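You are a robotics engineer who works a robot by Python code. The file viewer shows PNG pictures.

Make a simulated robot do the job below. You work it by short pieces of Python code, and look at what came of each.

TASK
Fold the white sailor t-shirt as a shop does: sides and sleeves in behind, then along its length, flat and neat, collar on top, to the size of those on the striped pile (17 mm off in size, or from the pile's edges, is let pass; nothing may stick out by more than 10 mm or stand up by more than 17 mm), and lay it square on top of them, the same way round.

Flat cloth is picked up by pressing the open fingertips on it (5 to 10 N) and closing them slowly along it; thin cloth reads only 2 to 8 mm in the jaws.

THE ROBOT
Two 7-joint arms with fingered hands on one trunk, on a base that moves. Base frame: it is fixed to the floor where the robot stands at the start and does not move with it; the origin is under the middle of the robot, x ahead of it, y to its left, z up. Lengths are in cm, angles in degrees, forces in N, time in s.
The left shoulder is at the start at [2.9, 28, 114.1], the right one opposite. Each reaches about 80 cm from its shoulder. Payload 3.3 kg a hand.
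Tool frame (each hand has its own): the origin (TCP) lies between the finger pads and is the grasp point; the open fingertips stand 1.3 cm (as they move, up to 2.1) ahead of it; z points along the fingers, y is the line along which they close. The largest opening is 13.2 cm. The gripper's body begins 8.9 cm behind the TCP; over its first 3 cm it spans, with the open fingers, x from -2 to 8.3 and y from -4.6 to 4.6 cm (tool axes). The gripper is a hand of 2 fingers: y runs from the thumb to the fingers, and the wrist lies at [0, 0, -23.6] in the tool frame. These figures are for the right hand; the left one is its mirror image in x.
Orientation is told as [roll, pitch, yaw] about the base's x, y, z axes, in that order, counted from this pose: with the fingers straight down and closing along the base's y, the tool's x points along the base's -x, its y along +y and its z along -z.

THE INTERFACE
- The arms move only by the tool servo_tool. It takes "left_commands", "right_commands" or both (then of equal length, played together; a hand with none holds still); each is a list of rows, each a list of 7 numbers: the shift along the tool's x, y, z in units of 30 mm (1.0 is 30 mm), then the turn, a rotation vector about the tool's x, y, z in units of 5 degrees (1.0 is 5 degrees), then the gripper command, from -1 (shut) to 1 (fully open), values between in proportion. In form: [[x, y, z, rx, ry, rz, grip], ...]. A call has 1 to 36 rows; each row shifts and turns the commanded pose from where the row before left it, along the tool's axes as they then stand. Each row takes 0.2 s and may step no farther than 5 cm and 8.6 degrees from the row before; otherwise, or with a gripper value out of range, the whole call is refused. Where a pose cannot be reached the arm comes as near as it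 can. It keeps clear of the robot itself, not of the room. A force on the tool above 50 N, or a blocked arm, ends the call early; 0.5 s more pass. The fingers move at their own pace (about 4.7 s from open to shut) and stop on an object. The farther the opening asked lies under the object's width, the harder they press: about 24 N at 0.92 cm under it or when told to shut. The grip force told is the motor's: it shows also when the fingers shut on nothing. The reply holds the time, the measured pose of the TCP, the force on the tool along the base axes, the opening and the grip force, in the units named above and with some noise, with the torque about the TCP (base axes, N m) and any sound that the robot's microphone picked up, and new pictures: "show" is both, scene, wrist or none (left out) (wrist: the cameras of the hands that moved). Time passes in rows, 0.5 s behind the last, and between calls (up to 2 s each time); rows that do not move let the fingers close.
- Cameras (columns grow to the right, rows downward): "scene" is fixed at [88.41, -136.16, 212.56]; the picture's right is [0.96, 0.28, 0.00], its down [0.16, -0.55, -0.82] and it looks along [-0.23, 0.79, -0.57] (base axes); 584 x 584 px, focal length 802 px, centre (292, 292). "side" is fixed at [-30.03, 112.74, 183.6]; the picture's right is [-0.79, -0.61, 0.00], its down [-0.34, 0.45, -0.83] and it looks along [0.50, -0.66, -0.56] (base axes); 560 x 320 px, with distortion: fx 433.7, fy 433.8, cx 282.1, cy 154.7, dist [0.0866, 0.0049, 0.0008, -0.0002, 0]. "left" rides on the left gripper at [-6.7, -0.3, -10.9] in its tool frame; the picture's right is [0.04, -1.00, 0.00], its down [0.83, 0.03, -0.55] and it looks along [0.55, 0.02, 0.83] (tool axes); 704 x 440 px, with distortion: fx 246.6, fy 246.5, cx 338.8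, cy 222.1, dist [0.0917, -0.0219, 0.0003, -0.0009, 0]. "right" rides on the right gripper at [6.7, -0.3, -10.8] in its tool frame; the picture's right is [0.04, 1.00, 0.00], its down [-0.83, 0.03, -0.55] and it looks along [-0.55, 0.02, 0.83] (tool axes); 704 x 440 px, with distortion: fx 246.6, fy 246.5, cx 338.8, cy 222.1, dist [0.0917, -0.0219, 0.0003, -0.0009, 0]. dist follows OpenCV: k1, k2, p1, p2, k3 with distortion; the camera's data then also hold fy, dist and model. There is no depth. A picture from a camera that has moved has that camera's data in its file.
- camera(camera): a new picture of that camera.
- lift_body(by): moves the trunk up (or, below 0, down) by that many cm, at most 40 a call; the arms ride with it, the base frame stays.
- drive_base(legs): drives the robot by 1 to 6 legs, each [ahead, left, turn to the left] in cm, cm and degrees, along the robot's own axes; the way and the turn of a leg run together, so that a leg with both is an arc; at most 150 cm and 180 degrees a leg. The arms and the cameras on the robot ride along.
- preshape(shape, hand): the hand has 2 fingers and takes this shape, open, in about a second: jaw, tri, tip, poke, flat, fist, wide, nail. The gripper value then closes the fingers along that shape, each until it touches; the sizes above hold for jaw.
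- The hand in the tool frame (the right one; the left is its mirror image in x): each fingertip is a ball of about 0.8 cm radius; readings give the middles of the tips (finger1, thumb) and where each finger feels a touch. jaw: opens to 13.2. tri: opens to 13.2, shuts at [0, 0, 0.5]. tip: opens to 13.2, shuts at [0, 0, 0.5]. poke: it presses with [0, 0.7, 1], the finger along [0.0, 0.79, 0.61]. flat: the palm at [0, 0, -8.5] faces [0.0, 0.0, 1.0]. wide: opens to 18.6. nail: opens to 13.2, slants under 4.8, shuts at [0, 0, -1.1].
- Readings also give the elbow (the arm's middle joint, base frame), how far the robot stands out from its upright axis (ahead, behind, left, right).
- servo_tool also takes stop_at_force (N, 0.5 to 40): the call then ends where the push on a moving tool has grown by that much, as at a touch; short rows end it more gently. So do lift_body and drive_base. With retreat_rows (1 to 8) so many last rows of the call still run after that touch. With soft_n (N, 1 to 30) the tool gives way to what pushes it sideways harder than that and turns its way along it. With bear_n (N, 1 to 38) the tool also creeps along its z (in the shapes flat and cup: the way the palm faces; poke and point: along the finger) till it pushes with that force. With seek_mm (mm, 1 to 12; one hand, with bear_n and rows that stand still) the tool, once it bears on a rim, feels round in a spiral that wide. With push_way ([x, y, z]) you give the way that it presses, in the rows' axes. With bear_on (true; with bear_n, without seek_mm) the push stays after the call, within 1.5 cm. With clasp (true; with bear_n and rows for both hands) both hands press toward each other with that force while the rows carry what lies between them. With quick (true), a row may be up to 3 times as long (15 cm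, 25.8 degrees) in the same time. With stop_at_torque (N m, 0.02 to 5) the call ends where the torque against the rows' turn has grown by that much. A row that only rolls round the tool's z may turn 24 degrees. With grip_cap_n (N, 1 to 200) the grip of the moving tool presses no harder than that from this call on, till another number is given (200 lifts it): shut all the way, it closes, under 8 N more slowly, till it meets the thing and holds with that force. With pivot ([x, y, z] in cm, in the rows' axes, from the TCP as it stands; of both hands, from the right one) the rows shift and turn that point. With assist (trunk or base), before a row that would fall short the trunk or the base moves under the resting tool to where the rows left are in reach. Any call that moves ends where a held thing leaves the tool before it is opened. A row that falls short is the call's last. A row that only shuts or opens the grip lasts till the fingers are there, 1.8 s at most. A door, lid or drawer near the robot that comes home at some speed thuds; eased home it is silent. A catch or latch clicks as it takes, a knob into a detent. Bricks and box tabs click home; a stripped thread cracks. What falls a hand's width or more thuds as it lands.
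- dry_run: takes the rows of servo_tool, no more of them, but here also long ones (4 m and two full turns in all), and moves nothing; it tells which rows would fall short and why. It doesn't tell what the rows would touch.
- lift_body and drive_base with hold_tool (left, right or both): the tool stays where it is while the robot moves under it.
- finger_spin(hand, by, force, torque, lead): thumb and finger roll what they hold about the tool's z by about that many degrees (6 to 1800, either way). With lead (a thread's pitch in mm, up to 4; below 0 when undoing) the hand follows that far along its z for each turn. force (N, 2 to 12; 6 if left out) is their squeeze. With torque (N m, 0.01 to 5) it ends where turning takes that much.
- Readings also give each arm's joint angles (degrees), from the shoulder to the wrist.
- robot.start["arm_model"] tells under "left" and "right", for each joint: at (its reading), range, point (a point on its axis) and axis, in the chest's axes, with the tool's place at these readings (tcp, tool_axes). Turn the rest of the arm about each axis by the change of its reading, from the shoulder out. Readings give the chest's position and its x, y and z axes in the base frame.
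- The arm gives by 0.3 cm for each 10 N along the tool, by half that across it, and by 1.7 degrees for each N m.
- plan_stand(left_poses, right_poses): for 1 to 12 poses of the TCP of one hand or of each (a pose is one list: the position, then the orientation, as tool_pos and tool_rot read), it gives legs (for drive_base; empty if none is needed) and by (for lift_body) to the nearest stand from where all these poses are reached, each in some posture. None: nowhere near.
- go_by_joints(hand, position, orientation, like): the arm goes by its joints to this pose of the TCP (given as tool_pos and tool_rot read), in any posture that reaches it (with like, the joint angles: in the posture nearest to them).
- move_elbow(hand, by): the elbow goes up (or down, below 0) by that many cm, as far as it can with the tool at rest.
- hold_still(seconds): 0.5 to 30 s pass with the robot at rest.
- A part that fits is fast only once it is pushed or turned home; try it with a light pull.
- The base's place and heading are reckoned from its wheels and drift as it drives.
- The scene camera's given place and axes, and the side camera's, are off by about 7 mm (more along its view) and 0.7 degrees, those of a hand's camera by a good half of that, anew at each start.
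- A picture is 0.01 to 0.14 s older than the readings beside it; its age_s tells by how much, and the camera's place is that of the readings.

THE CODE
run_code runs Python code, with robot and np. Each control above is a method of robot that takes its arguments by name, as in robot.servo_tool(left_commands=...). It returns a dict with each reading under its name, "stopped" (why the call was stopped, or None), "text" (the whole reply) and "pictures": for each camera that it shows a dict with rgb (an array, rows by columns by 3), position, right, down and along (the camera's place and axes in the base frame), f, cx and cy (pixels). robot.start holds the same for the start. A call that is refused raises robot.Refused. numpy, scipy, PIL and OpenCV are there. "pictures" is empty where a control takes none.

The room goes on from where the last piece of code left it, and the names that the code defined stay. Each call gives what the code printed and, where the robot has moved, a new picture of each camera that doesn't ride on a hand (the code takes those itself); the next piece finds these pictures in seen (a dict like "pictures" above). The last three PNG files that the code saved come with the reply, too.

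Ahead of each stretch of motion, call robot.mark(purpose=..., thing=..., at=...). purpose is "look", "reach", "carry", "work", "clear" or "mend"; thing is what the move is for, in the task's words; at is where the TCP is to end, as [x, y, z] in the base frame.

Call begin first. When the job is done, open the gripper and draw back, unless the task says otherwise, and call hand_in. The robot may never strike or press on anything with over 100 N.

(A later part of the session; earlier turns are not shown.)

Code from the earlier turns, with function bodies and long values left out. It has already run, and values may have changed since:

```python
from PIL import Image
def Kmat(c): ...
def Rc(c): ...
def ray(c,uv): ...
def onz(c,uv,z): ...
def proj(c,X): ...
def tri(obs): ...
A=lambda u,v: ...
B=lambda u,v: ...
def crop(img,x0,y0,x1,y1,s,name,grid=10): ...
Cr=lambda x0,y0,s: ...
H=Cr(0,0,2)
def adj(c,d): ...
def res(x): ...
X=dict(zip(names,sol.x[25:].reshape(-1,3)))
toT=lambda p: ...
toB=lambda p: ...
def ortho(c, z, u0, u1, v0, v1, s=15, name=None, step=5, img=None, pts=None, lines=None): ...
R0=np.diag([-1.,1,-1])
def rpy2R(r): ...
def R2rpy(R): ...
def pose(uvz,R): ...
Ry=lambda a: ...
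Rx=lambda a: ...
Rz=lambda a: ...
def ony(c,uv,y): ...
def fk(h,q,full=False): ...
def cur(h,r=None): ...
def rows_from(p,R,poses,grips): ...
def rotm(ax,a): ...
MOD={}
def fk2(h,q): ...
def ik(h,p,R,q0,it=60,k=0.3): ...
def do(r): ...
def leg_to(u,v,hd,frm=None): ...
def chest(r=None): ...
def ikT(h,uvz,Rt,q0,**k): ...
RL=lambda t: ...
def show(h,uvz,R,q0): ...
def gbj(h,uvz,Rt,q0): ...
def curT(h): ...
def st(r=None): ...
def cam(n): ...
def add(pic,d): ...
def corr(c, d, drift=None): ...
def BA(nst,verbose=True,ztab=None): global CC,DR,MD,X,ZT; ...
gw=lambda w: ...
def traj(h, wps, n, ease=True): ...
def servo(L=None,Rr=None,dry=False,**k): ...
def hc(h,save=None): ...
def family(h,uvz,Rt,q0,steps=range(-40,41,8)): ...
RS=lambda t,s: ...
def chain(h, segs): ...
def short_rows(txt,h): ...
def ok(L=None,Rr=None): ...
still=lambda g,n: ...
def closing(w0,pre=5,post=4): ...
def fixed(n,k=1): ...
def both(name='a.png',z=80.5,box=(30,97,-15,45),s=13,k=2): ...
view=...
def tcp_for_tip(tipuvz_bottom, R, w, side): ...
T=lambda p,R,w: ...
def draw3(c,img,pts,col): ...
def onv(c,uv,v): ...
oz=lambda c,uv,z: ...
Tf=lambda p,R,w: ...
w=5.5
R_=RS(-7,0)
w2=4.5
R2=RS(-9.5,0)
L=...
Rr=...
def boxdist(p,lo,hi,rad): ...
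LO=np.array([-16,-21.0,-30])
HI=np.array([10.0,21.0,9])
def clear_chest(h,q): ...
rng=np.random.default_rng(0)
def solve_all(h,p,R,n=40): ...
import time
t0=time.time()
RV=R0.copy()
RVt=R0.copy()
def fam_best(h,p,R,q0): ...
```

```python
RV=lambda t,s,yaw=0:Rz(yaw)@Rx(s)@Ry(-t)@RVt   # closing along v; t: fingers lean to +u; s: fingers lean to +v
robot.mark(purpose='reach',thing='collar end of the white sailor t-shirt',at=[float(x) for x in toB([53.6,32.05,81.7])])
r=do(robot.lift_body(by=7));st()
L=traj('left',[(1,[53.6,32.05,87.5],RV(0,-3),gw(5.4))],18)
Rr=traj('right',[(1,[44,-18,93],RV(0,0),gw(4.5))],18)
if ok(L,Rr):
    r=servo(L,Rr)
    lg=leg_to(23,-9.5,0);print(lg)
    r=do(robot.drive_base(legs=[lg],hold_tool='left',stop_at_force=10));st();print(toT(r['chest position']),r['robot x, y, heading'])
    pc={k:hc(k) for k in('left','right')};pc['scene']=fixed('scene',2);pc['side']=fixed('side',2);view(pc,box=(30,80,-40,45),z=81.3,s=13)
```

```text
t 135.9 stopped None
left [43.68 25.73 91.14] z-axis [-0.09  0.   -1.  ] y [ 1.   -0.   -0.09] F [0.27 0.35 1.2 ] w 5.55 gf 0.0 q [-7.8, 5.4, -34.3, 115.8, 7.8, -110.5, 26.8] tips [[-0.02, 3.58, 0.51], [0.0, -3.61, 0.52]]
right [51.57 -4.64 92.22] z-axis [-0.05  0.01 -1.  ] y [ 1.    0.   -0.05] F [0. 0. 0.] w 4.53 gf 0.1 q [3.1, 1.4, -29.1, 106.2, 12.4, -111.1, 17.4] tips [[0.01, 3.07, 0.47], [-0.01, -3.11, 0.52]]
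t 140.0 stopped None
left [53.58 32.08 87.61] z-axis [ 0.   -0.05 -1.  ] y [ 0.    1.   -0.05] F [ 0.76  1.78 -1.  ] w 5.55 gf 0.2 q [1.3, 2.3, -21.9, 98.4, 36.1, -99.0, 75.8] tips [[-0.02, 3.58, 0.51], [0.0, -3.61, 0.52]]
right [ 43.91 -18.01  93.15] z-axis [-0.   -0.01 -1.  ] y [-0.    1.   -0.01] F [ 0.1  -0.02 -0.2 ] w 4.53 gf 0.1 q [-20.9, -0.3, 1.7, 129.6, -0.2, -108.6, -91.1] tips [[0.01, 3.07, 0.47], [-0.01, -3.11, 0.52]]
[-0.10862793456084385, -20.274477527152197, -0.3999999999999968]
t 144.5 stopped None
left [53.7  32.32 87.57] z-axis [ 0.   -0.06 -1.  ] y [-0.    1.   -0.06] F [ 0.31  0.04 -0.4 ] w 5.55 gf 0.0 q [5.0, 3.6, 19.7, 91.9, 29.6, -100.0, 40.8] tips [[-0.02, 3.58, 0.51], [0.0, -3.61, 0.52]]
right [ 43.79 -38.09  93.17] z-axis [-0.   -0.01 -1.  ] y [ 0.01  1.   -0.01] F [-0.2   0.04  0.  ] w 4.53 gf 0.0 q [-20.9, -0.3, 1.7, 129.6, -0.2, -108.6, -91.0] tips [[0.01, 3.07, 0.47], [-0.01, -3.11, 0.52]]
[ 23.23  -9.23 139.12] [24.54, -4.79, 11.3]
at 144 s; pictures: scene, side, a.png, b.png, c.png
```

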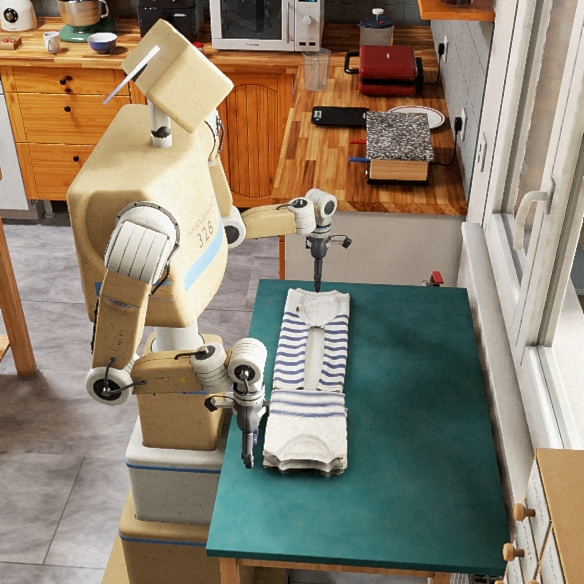

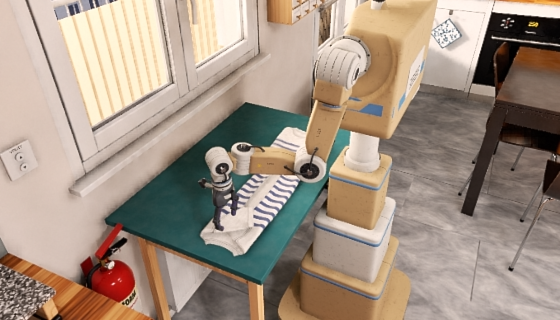

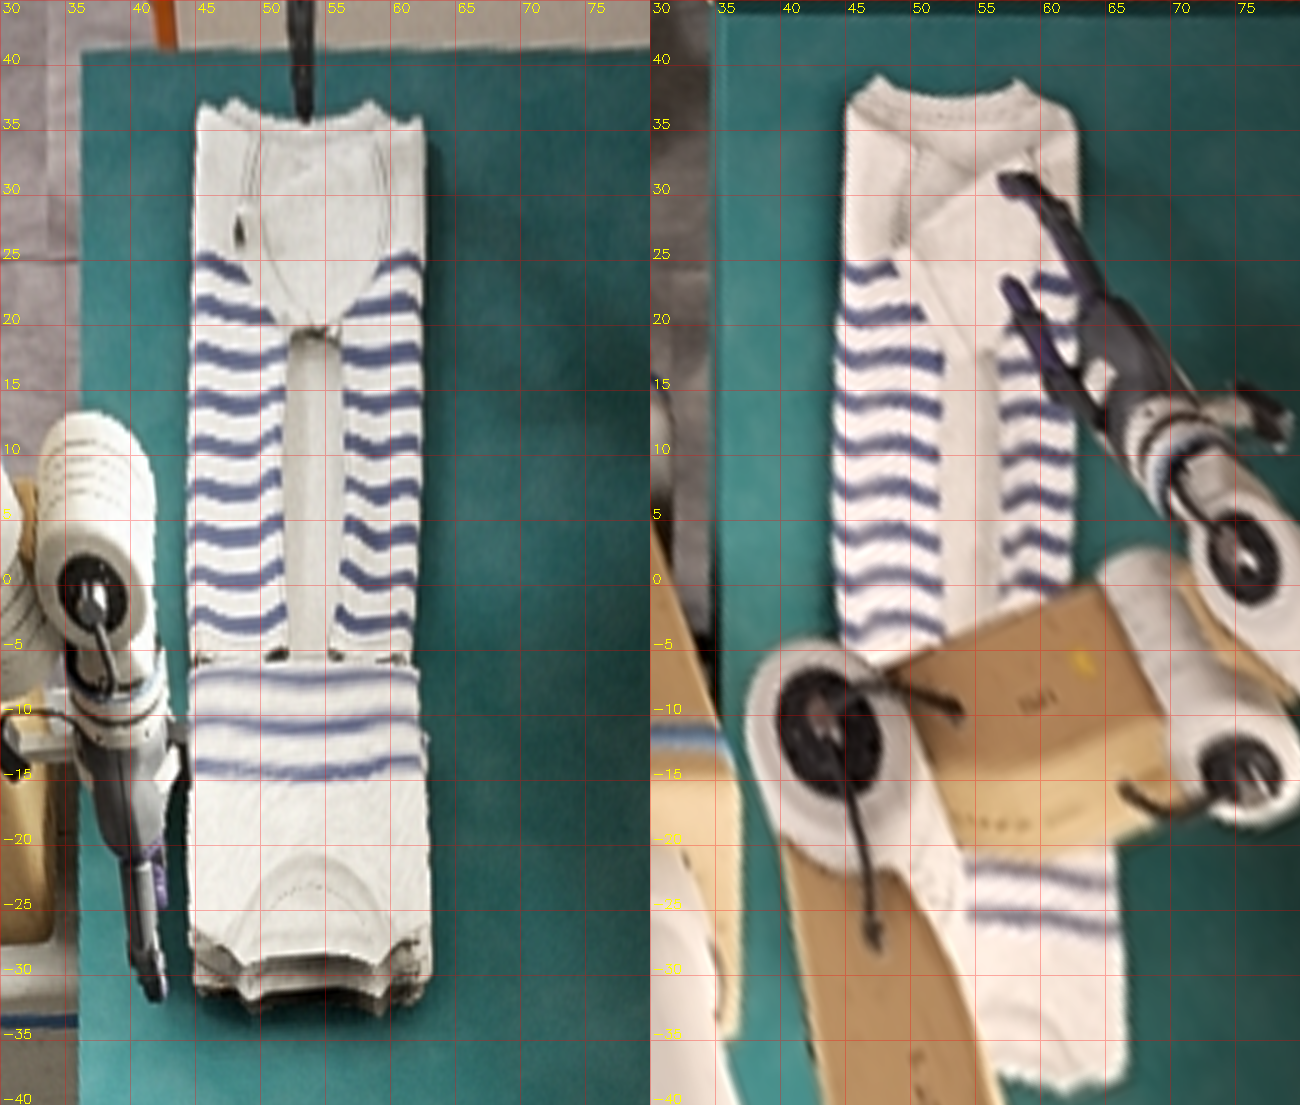

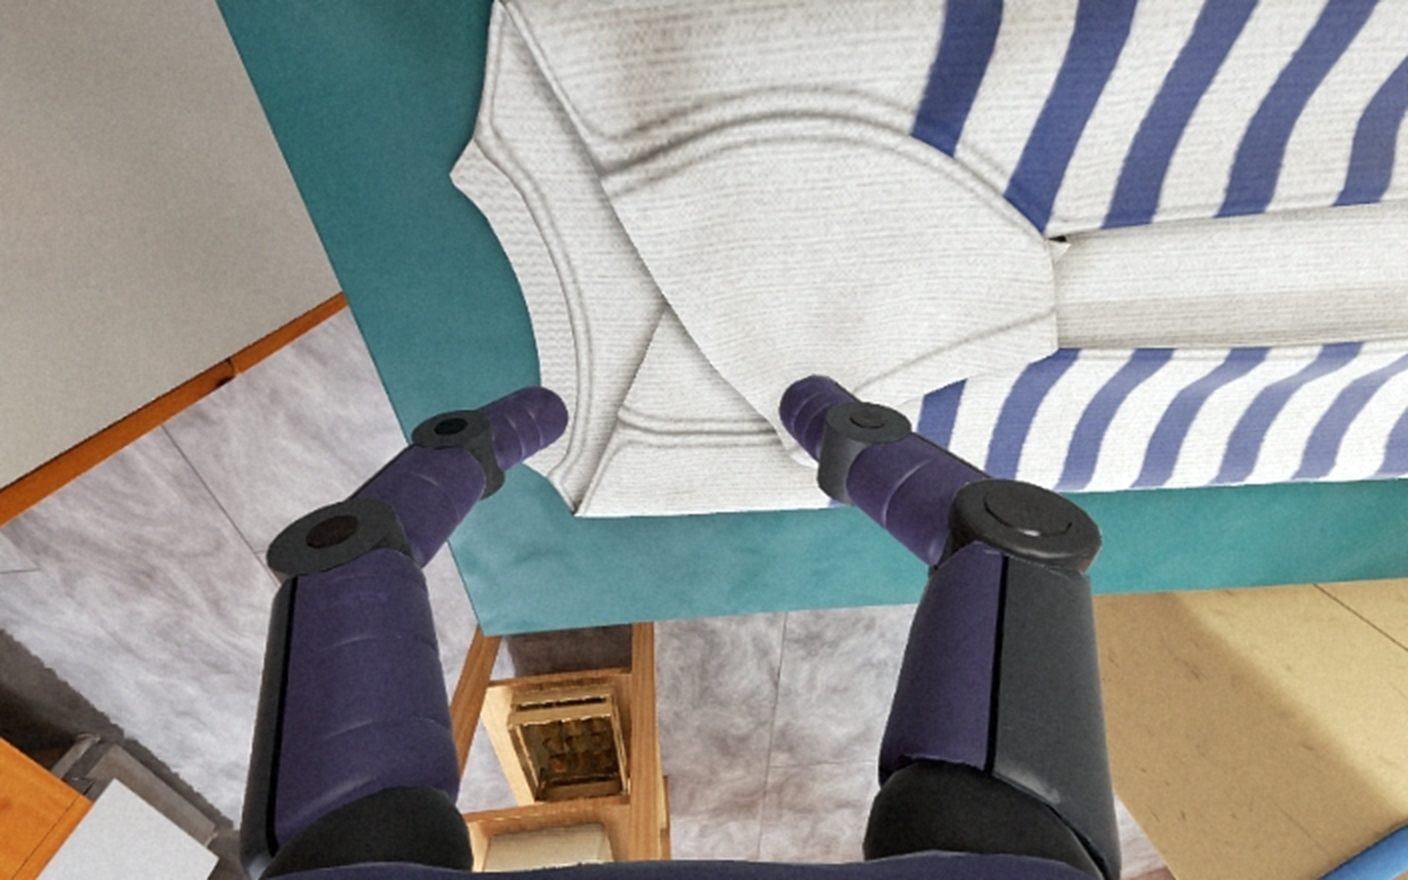

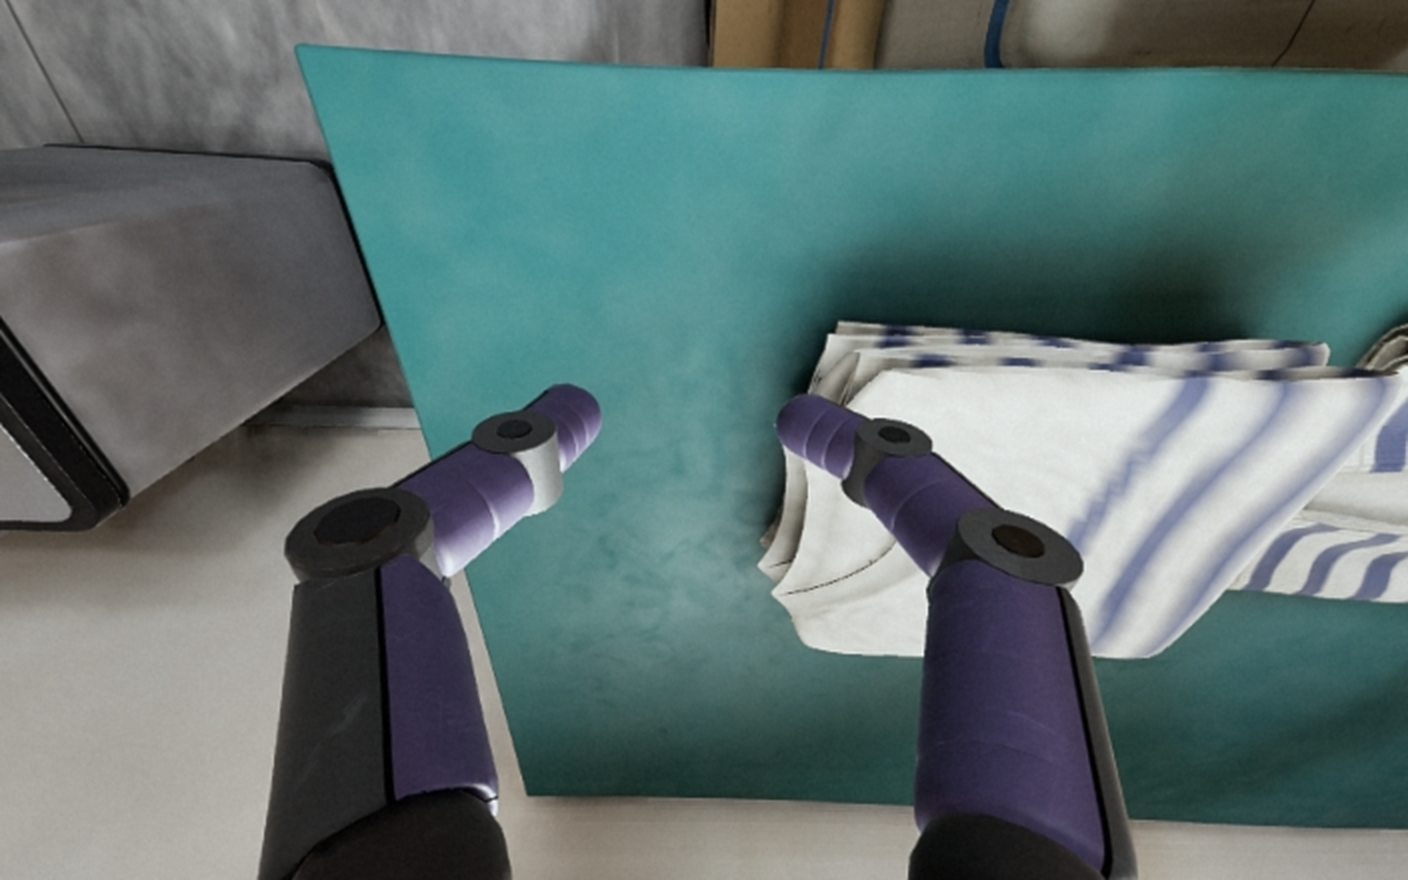

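```python
print('nearleft',oz(pc['left'],H(484,636),80.1),toT(X['t_nearleft']),'nearright',oz(pc['right'],H(297,45),80.1),toT(X['t_nearright']),'farright',oz(pc['right'],H(527,795),80.1))
for n,uv,z in(('neckfar',(450,177),80.5),('collar mid',(522,290),80.4),('sleeve cross',(668,304),81.2),('sh near',(577,516),81),('sh far',(497,0),81.5),('sleeve low',(1058,350),82)): print(n,oz(pc['left'],H(*uv),z))
_=ortho(pc['left'],81.0,40,66,6,44,28,'a.png',step=2)
Lw=[([53.6,32.2,81.4],RV(0,-3)),([53.6,29,89],RV(0,0)),([53.5,23,93.5],RV(0,0)),([53.4,17.5,94.5],RV(0,5)),([53.3,11,92],RV(0,10)),([53.2,6.5,88],RV(0,15)),([53.1,4.6,84.5],RV(0,15)),([53.1,7,85],RV(0,-8)),([53.1,-2,84],RV(0,-8))]
r=servo(chain('left',Lw),None,dry=True)
```

```text
nearleft [35.77 43.12 80.1 ] [35.99 42.91 80.04] nearright [ 36.09 -52.51  80.1 ] [ 35.99 -52.63  80.05] farright [ 96.61 -52.32  80.1 ]
neckfar [58.45 38.61 80.5 ]
collar mid [55.   37.23 80.4 ]
sleeve cross [54.55 32.11 81.2 ]
sh near [44.83 36.69 81.  ]
sh far [62.23 36.02 81.5 ]
sleeve low [52.22 17.99 82.  ]
every row is in reach
left fingertips at the last pose, as now bent (base frame): [[51.7, 11.8, 83.0], [53.1, 4.8, 84.0]]
at 144 s; pictures: scene, side, a.png
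```

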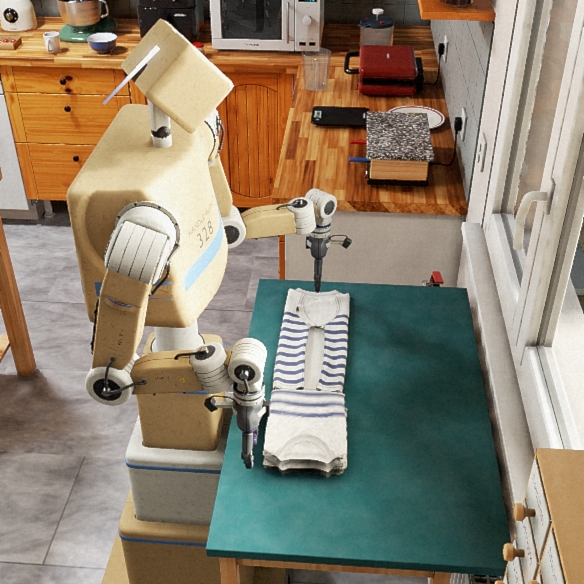

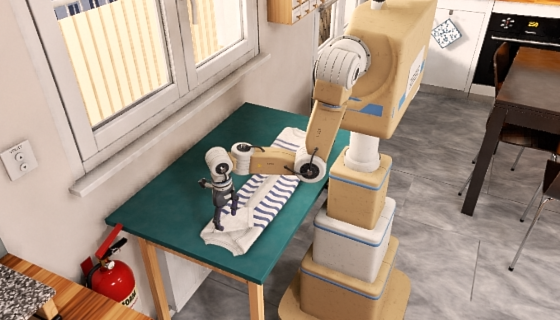

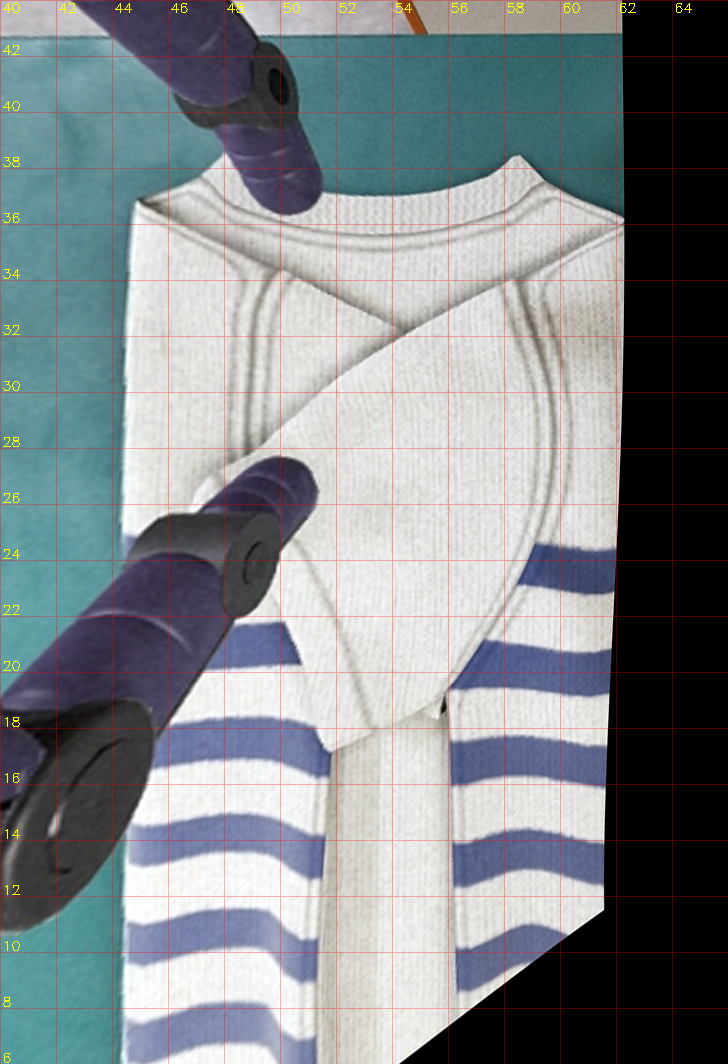

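```python
L=traj('left',[(1,[53.7,32.4,82.2],RV(0,-2.5),gw(5.4))],8)
if ok(L):
    r=servo(L,None)
    T0=toT(r['left_ft_torque']);F0=r['left_force'][2]
    r=servo(still(gw(5.4),8),None,bear_n=8,show='wrist')
    print('dT',toT(r['left_ft_torque'])-T0,'dF',r['left_force'][2]-F0)
    view({k:corr(v,MD[k]) for k,v in r['pictures'].items()})
```

```text
t 146.5 stopped None
left [53.67 32.42 82.25] z-axis [ 0.   -0.05 -1.  ] y [-0.    1.   -0.05] F [ 0.2  -0.04 -0.6 ] w 5.55 gf 0.2 q [7.6, -0.6, 25.8, 80.0, 27.4, -87.0, 37.3] tips [[-0.02, 3.58, 0.51], [0.0, -3.61, 0.52]]
right [ 43.79 -38.09  93.17] z-axis [-0.   -0.01 -1.  ] y [ 0.01  1.   -0.01] F [-0.06 -0.29 -0.3 ] w 4.53 gf 0.1 q [-20.9, -0.3, 1.7, 129.6, -0.2, -108.6, -91.0] tips [[0.01, 3.07, 0.47], [-0.01, -3.11, 0.52]]
t 148.2 stopped None
left [53.71 32.38 81.66] z-axis [ 0.   -0.05 -1.  ] y [-0.    1.   -0.05] F [-1.51  0.1   8.2 ] w 5.46 gf 0.0 q [8.2, -1.0, 26.7, 78.1, 26.9, -85.4, 37.0] tips [[0.01, 3.47, 0.51], [0.0, -3.61, 0.52]]
right [ 43.79 -38.14  93.15] z-axis [-0.   -0.01 -1.  ] y [ 0.01  1.   -0.01] F [ 0.1  -0.02  0.2 ] w 4.53 gf 0.2 q [-20.7, -0.3, 1.7, 129.5, -0.2, -108.6, -91.0] tips [[0.01, 3.07, 0.47], [-0.01, -3.11, 0.52]]
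left_mean force [-0.66, 0.19, 5.43]
right_mean force [-0.11, -0.09, 0.09]
dT [-0.03 -0.    0.  ] dF 8.799999999999999
at 148 s; pictures: scene, side, b.png
```

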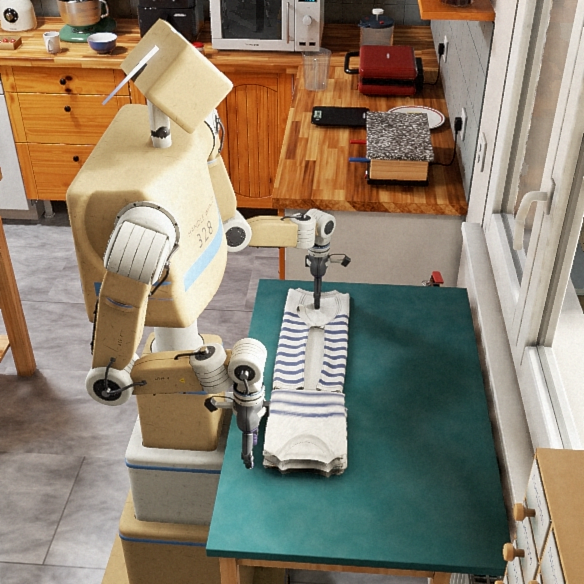

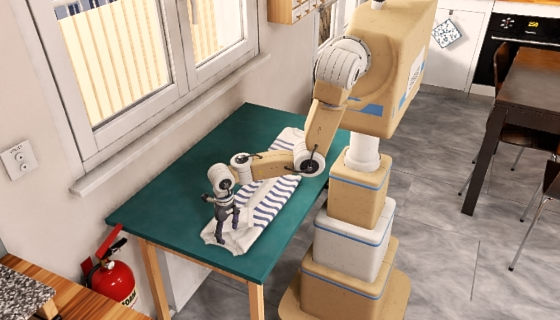

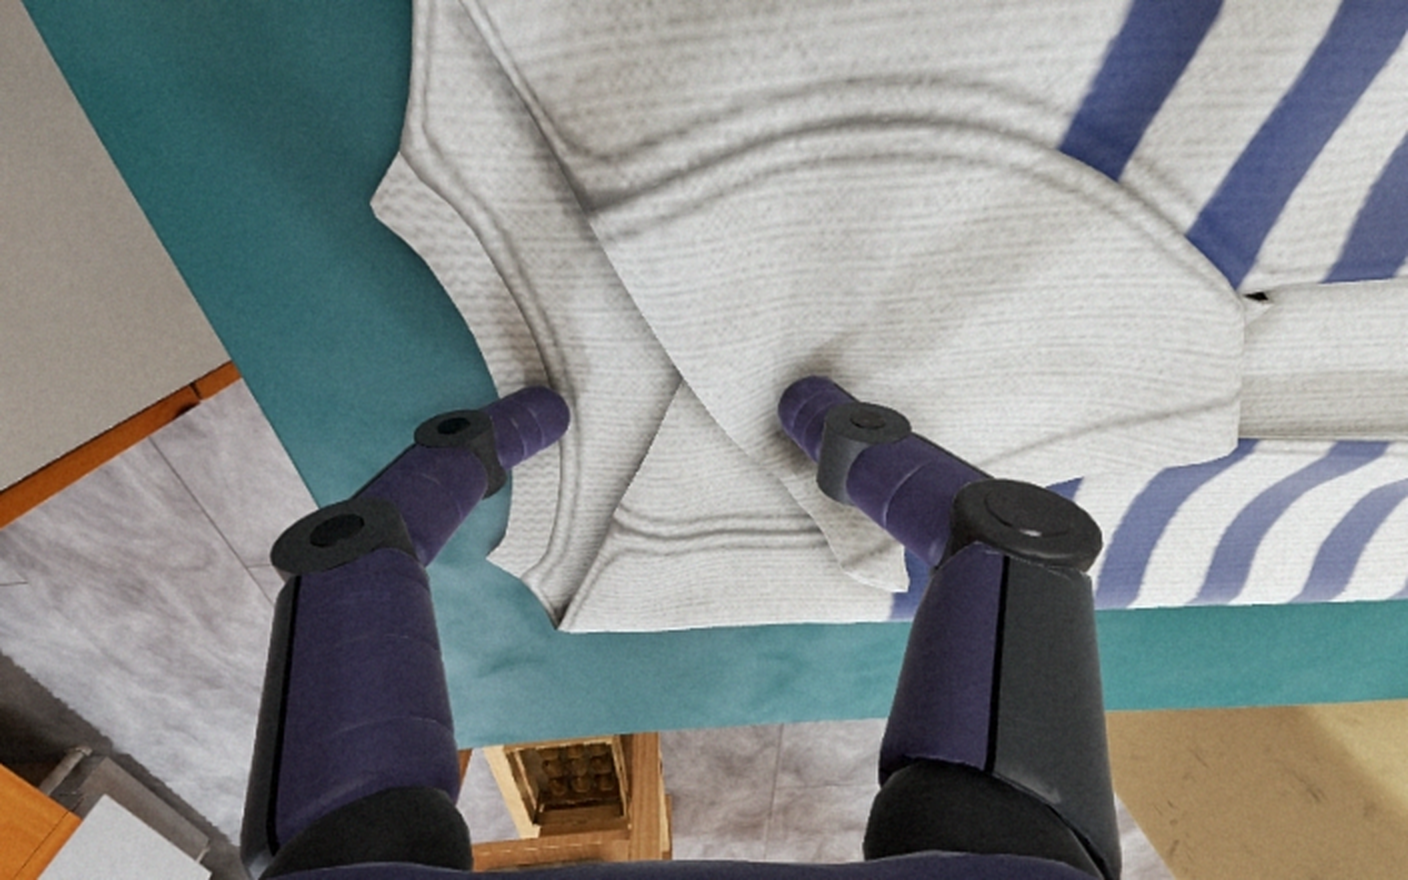

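```python
robot.mark(purpose='work',thing='white sailor t-shirt, folded along its length',at=[float(x) for x in toB([53.1,4.6,84.5])])
L=closing(5.4,pre=1,post=3)
for row in L[6:22]: row[3]=0.4/16
r=servo(L,None,bear_n=9,show='both')
pc={k:corr(v,MD[k]) for k,v in r['pictures'].items()};pc['side']=fixed('side');view(pc,box=(35,75,-15,45),z=81,s=16)
```

```text
t 154.7 stopped None
left [53.76 32.3  81.54] z-axis [ 0.01 -0.08 -1.  ] y [ 0.01  1.   -0.08] F [-0.02 -2.65  9.7 ] w 1.32 gf 23.6 q [9.6, -1.5, 30.3, 76.8, 25.0, -86.0, 35.2] tips [[-0.01, 0.8, 0.24], [-0.03, -1.06, 0.3]]
right [ 43.79 -38.17  93.14] z-axis [-0.   -0.01 -1.  ] y [ 0.01  1.   -0.01] F [ 0.1  -0.02  0.2 ] w 4.53 gf 0.0 q [-20.7, -0.3, 1.7, 129.5, -0.2, -108.6, -91.0] tips [[0.01, 3.07, 0.47], [-0.01, -3.11, 0.52]]
left_mean force [0.34, -2.2, 9.34]
right_mean force [-0.09, 0.02, 0.08]
at 155 s; pictures: scene, side, a.png, b.png
```

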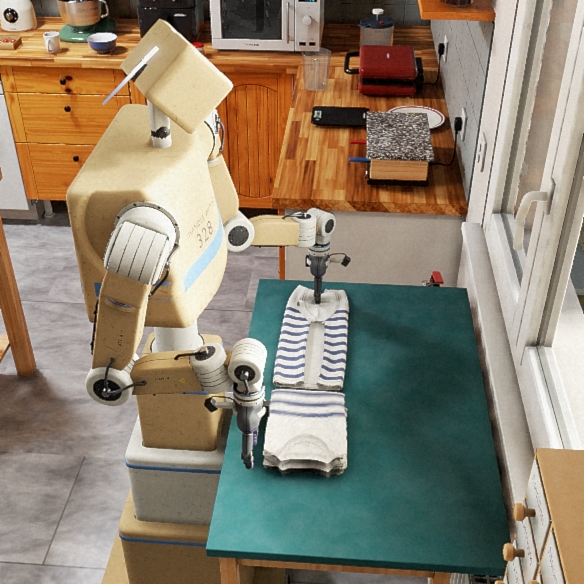

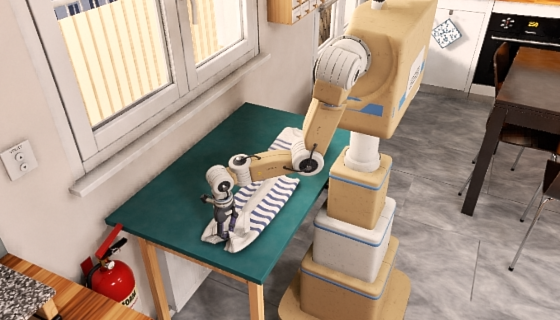

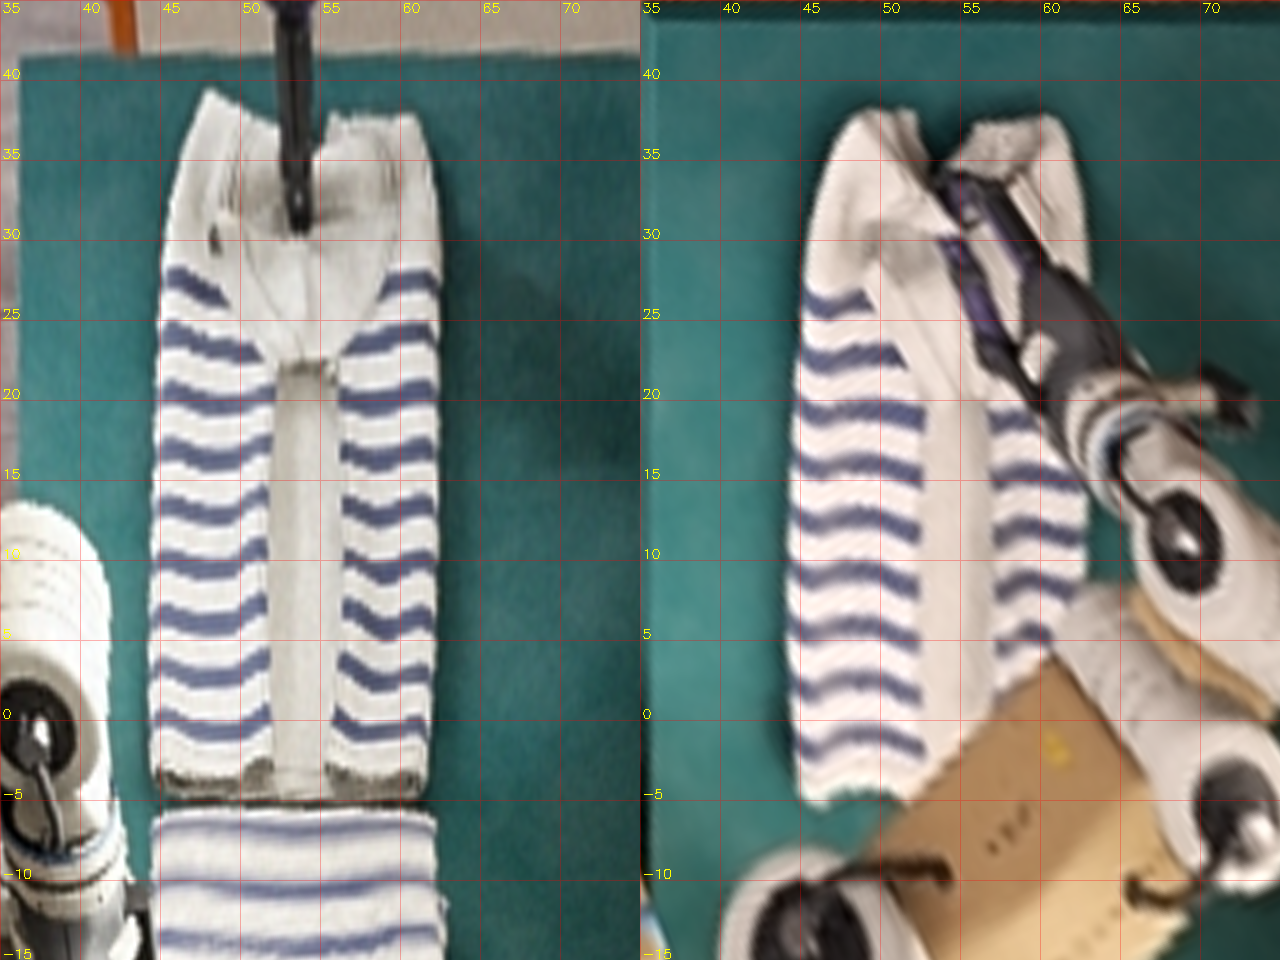

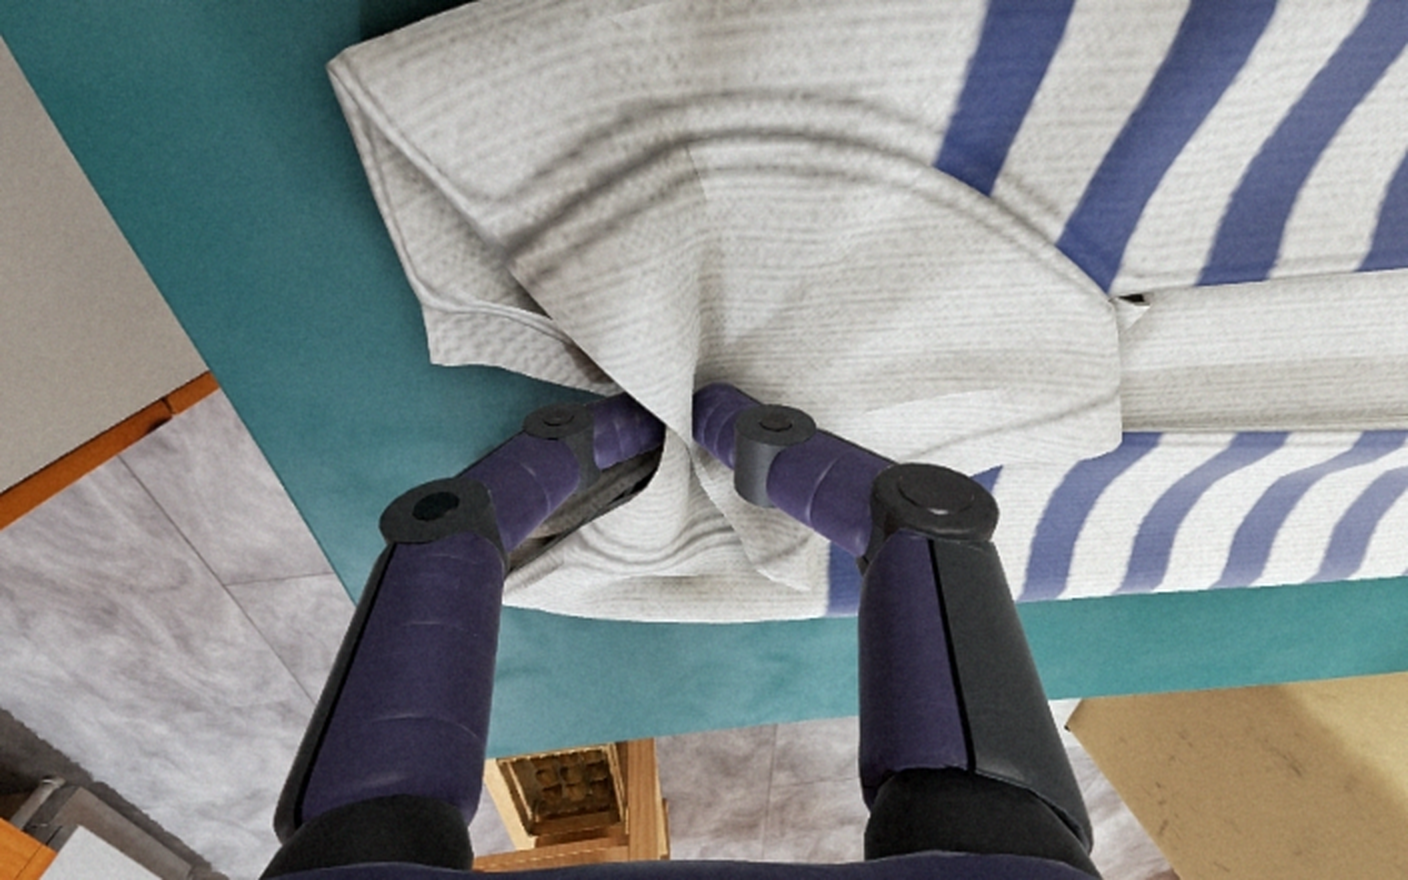

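```python
L=traj('left',[(.17,[53.7,30.2,87.3],RV(0,-6),-1),(.34,[53.6,26.0,91.7],RV(0,-3),-1),(.5,[53.5,20.7,93.9],RV(1,3),-1),(.66,[53.4,15.1,93.8],RV(1,10),-1),(.83,[53.3,10,91.8],RV(0,17),-1),(1,[53.2,6.0,88.2],RV(0,22),-1)],32)
if ok(L):
    r=servo(L,None,show='both')
    pc={k:corr(v,MD[k]) for k,v in r['pictures'].items()};pc['side']=fixed('side');view(pc,box=(35,75,-15,45),z=81,s=16)
```

```text
t 162.2 stopped None
left [53.29  5.99 87.62] z-axis [-0.01  0.38 -0.93] y [-0.01  0.93  0.38] F [-1.24  0.45 -0.2 ] w 1.08 gf 23.9 q [20.0, 2.6, -59.5, 80.2, 19.2, -108.4, 125.7] tips [[0.08, 0.81, 0.33], [-0.03, -1.06, 0.3]]
right [ 43.79 -38.17  93.14] z-axis [-0.   -0.01 -1.  ] y [ 0.01  1.   -0.01] F [-0.2   0.04  0.  ] w 4.53 gf 0.1 q [-20.9, -0.3, 1.7, 129.6, -0.2, -108.6, -91.0] tips [[0.01, 3.07, 0.47], [-0.01, -3.11, 0.52]]
at 163 s; pictures: scene, side, a.png, b.png
```

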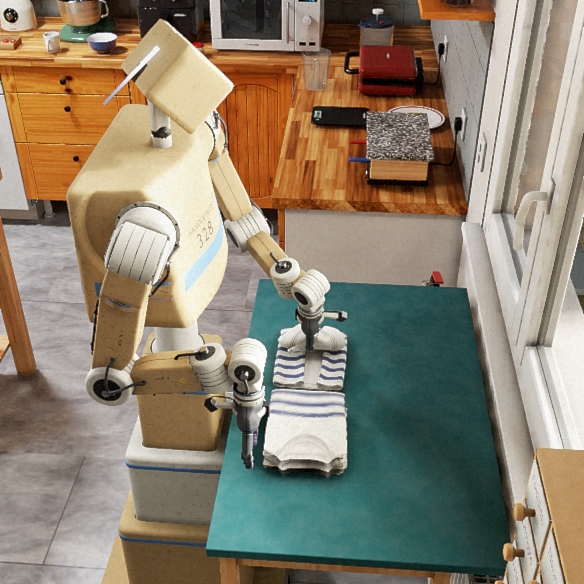

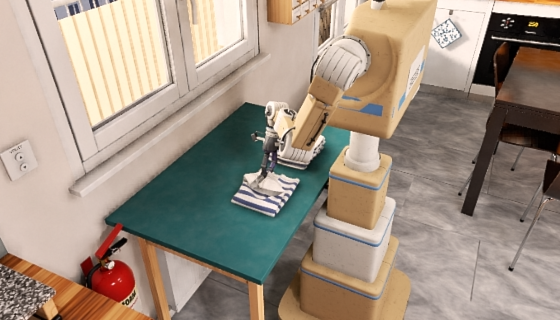

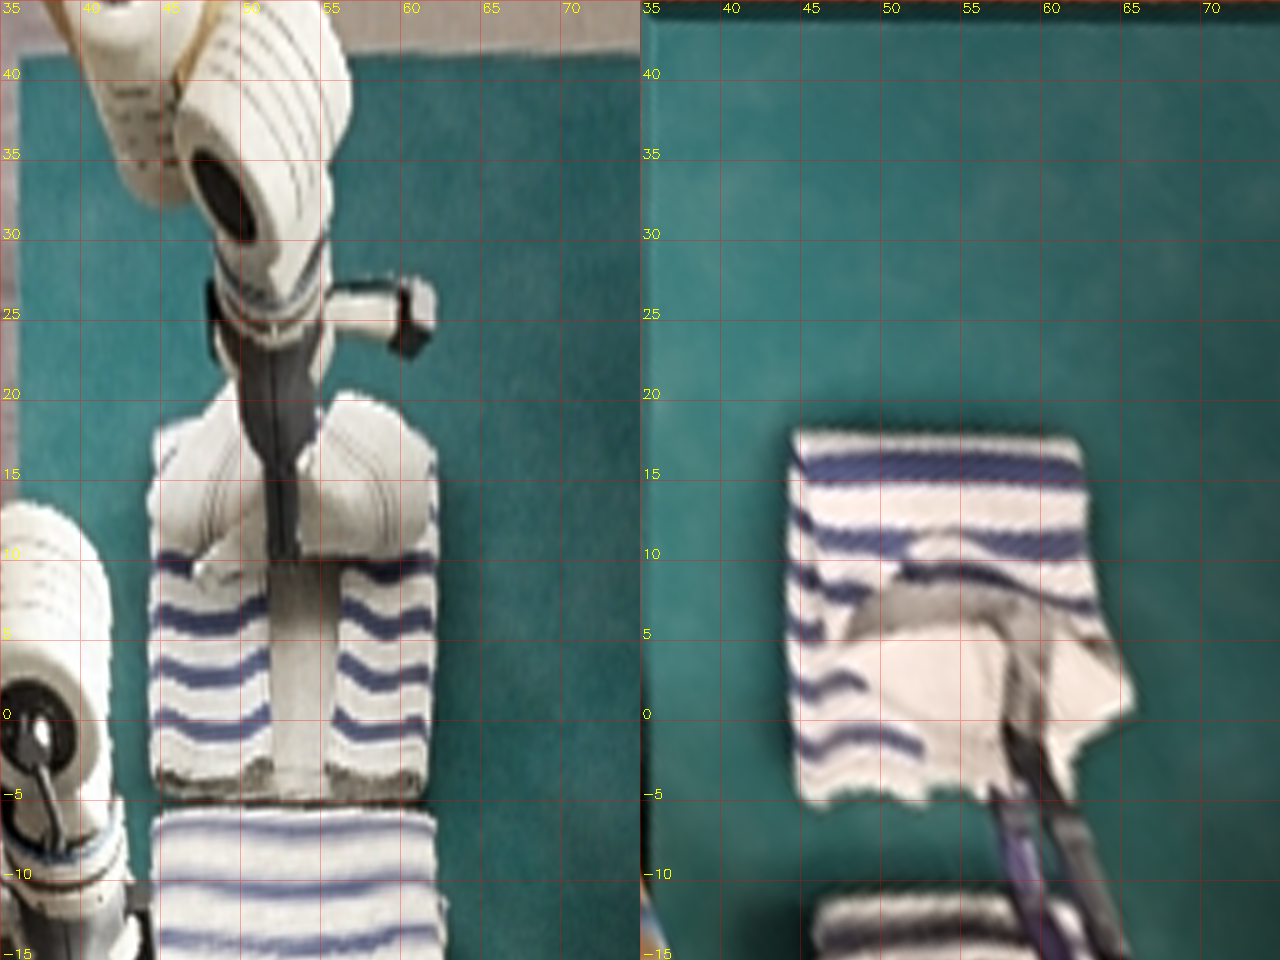

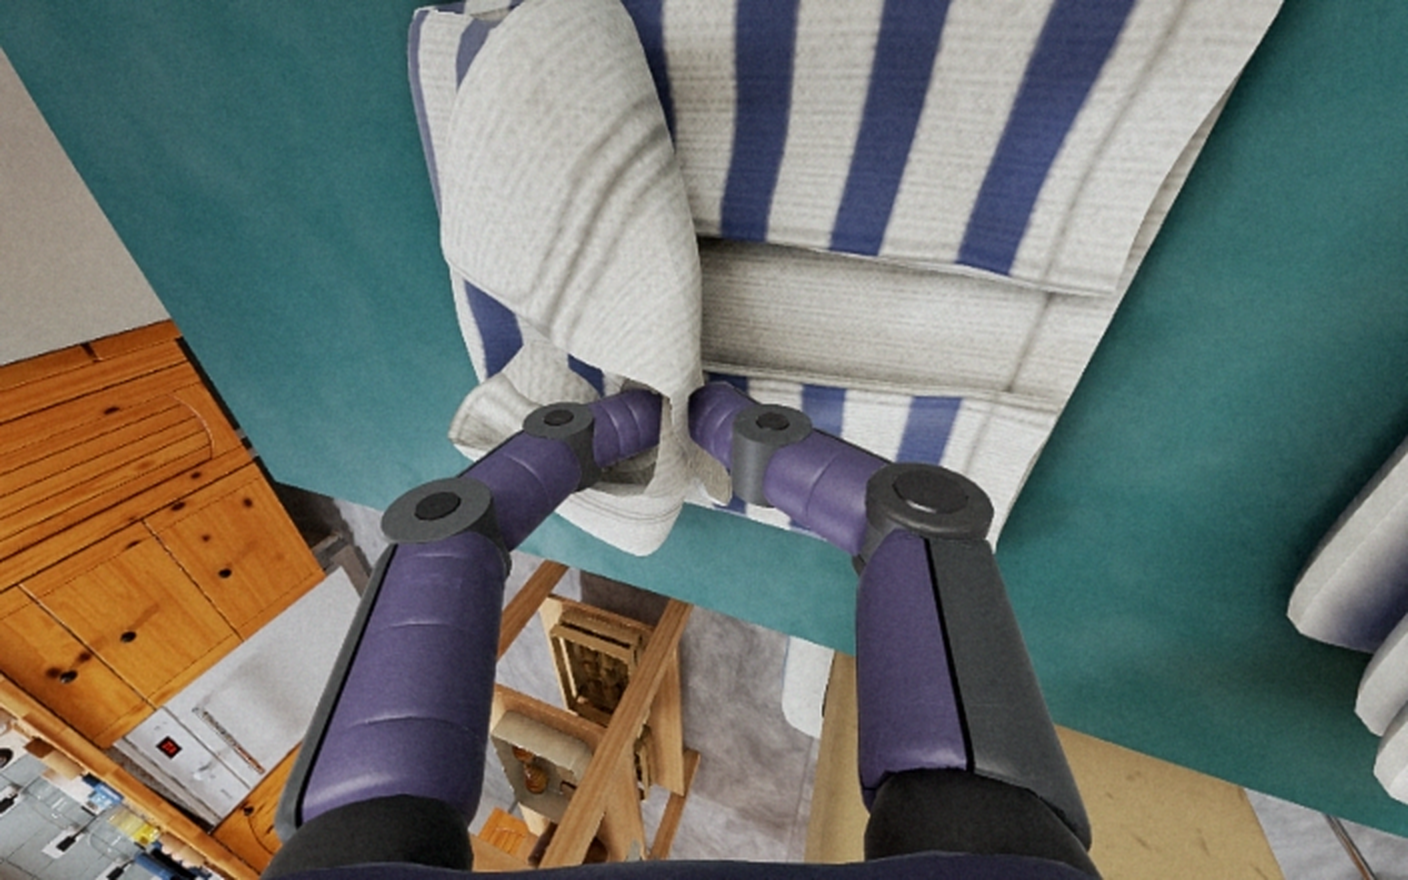

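```python
L=traj('left',[(.55,[53.15,3.7,85.9],RV(0,23),-1),(1,[53.1,2.7,84.3],RV(0,23),-1)],9)
if ok(L):
    r=servo(L,None,show='both')
    pc={k:corr(v,MD[k]) for k,v in r['pictures'].items()};pc['side']=fixed('side');view(pc,box=(38,70,-15,25),z=81.2,s=22)
    _=ortho(pc['left'],81.3,40,66,-12,22,28,'c.png',step=2)
```

```text
t 165.8 stopped None
left [53.01  2.7  84.31] z-axis [ 0.    0.39 -0.92] y [0.   0.92 0.39] F [-1.55  0.41  0.1 ] w 1.08 gf 23.4 q [20.7, -5.2, -61.3, 65.2, 19.1, -100.2, 128.1] tips [[0.08, 0.81, 0.33], [-0.03, -1.06, 0.3]]
right [ 43.79 -38.19  93.13] z-axis [-0.   -0.01 -1.  ] y [ 0.01  1.   -0.01] F [0.  0.  0.2] w 4.53 gf 0.0 q [-20.9, -0.3, 1.7, 129.6, -0.2, -108.6, -91.0] tips [[0.01, 3.07, 0.47], [-0.01, -3.11, 0.52]]
at 167 s; pictures: scene, side, a.png, b.png, c.png
```

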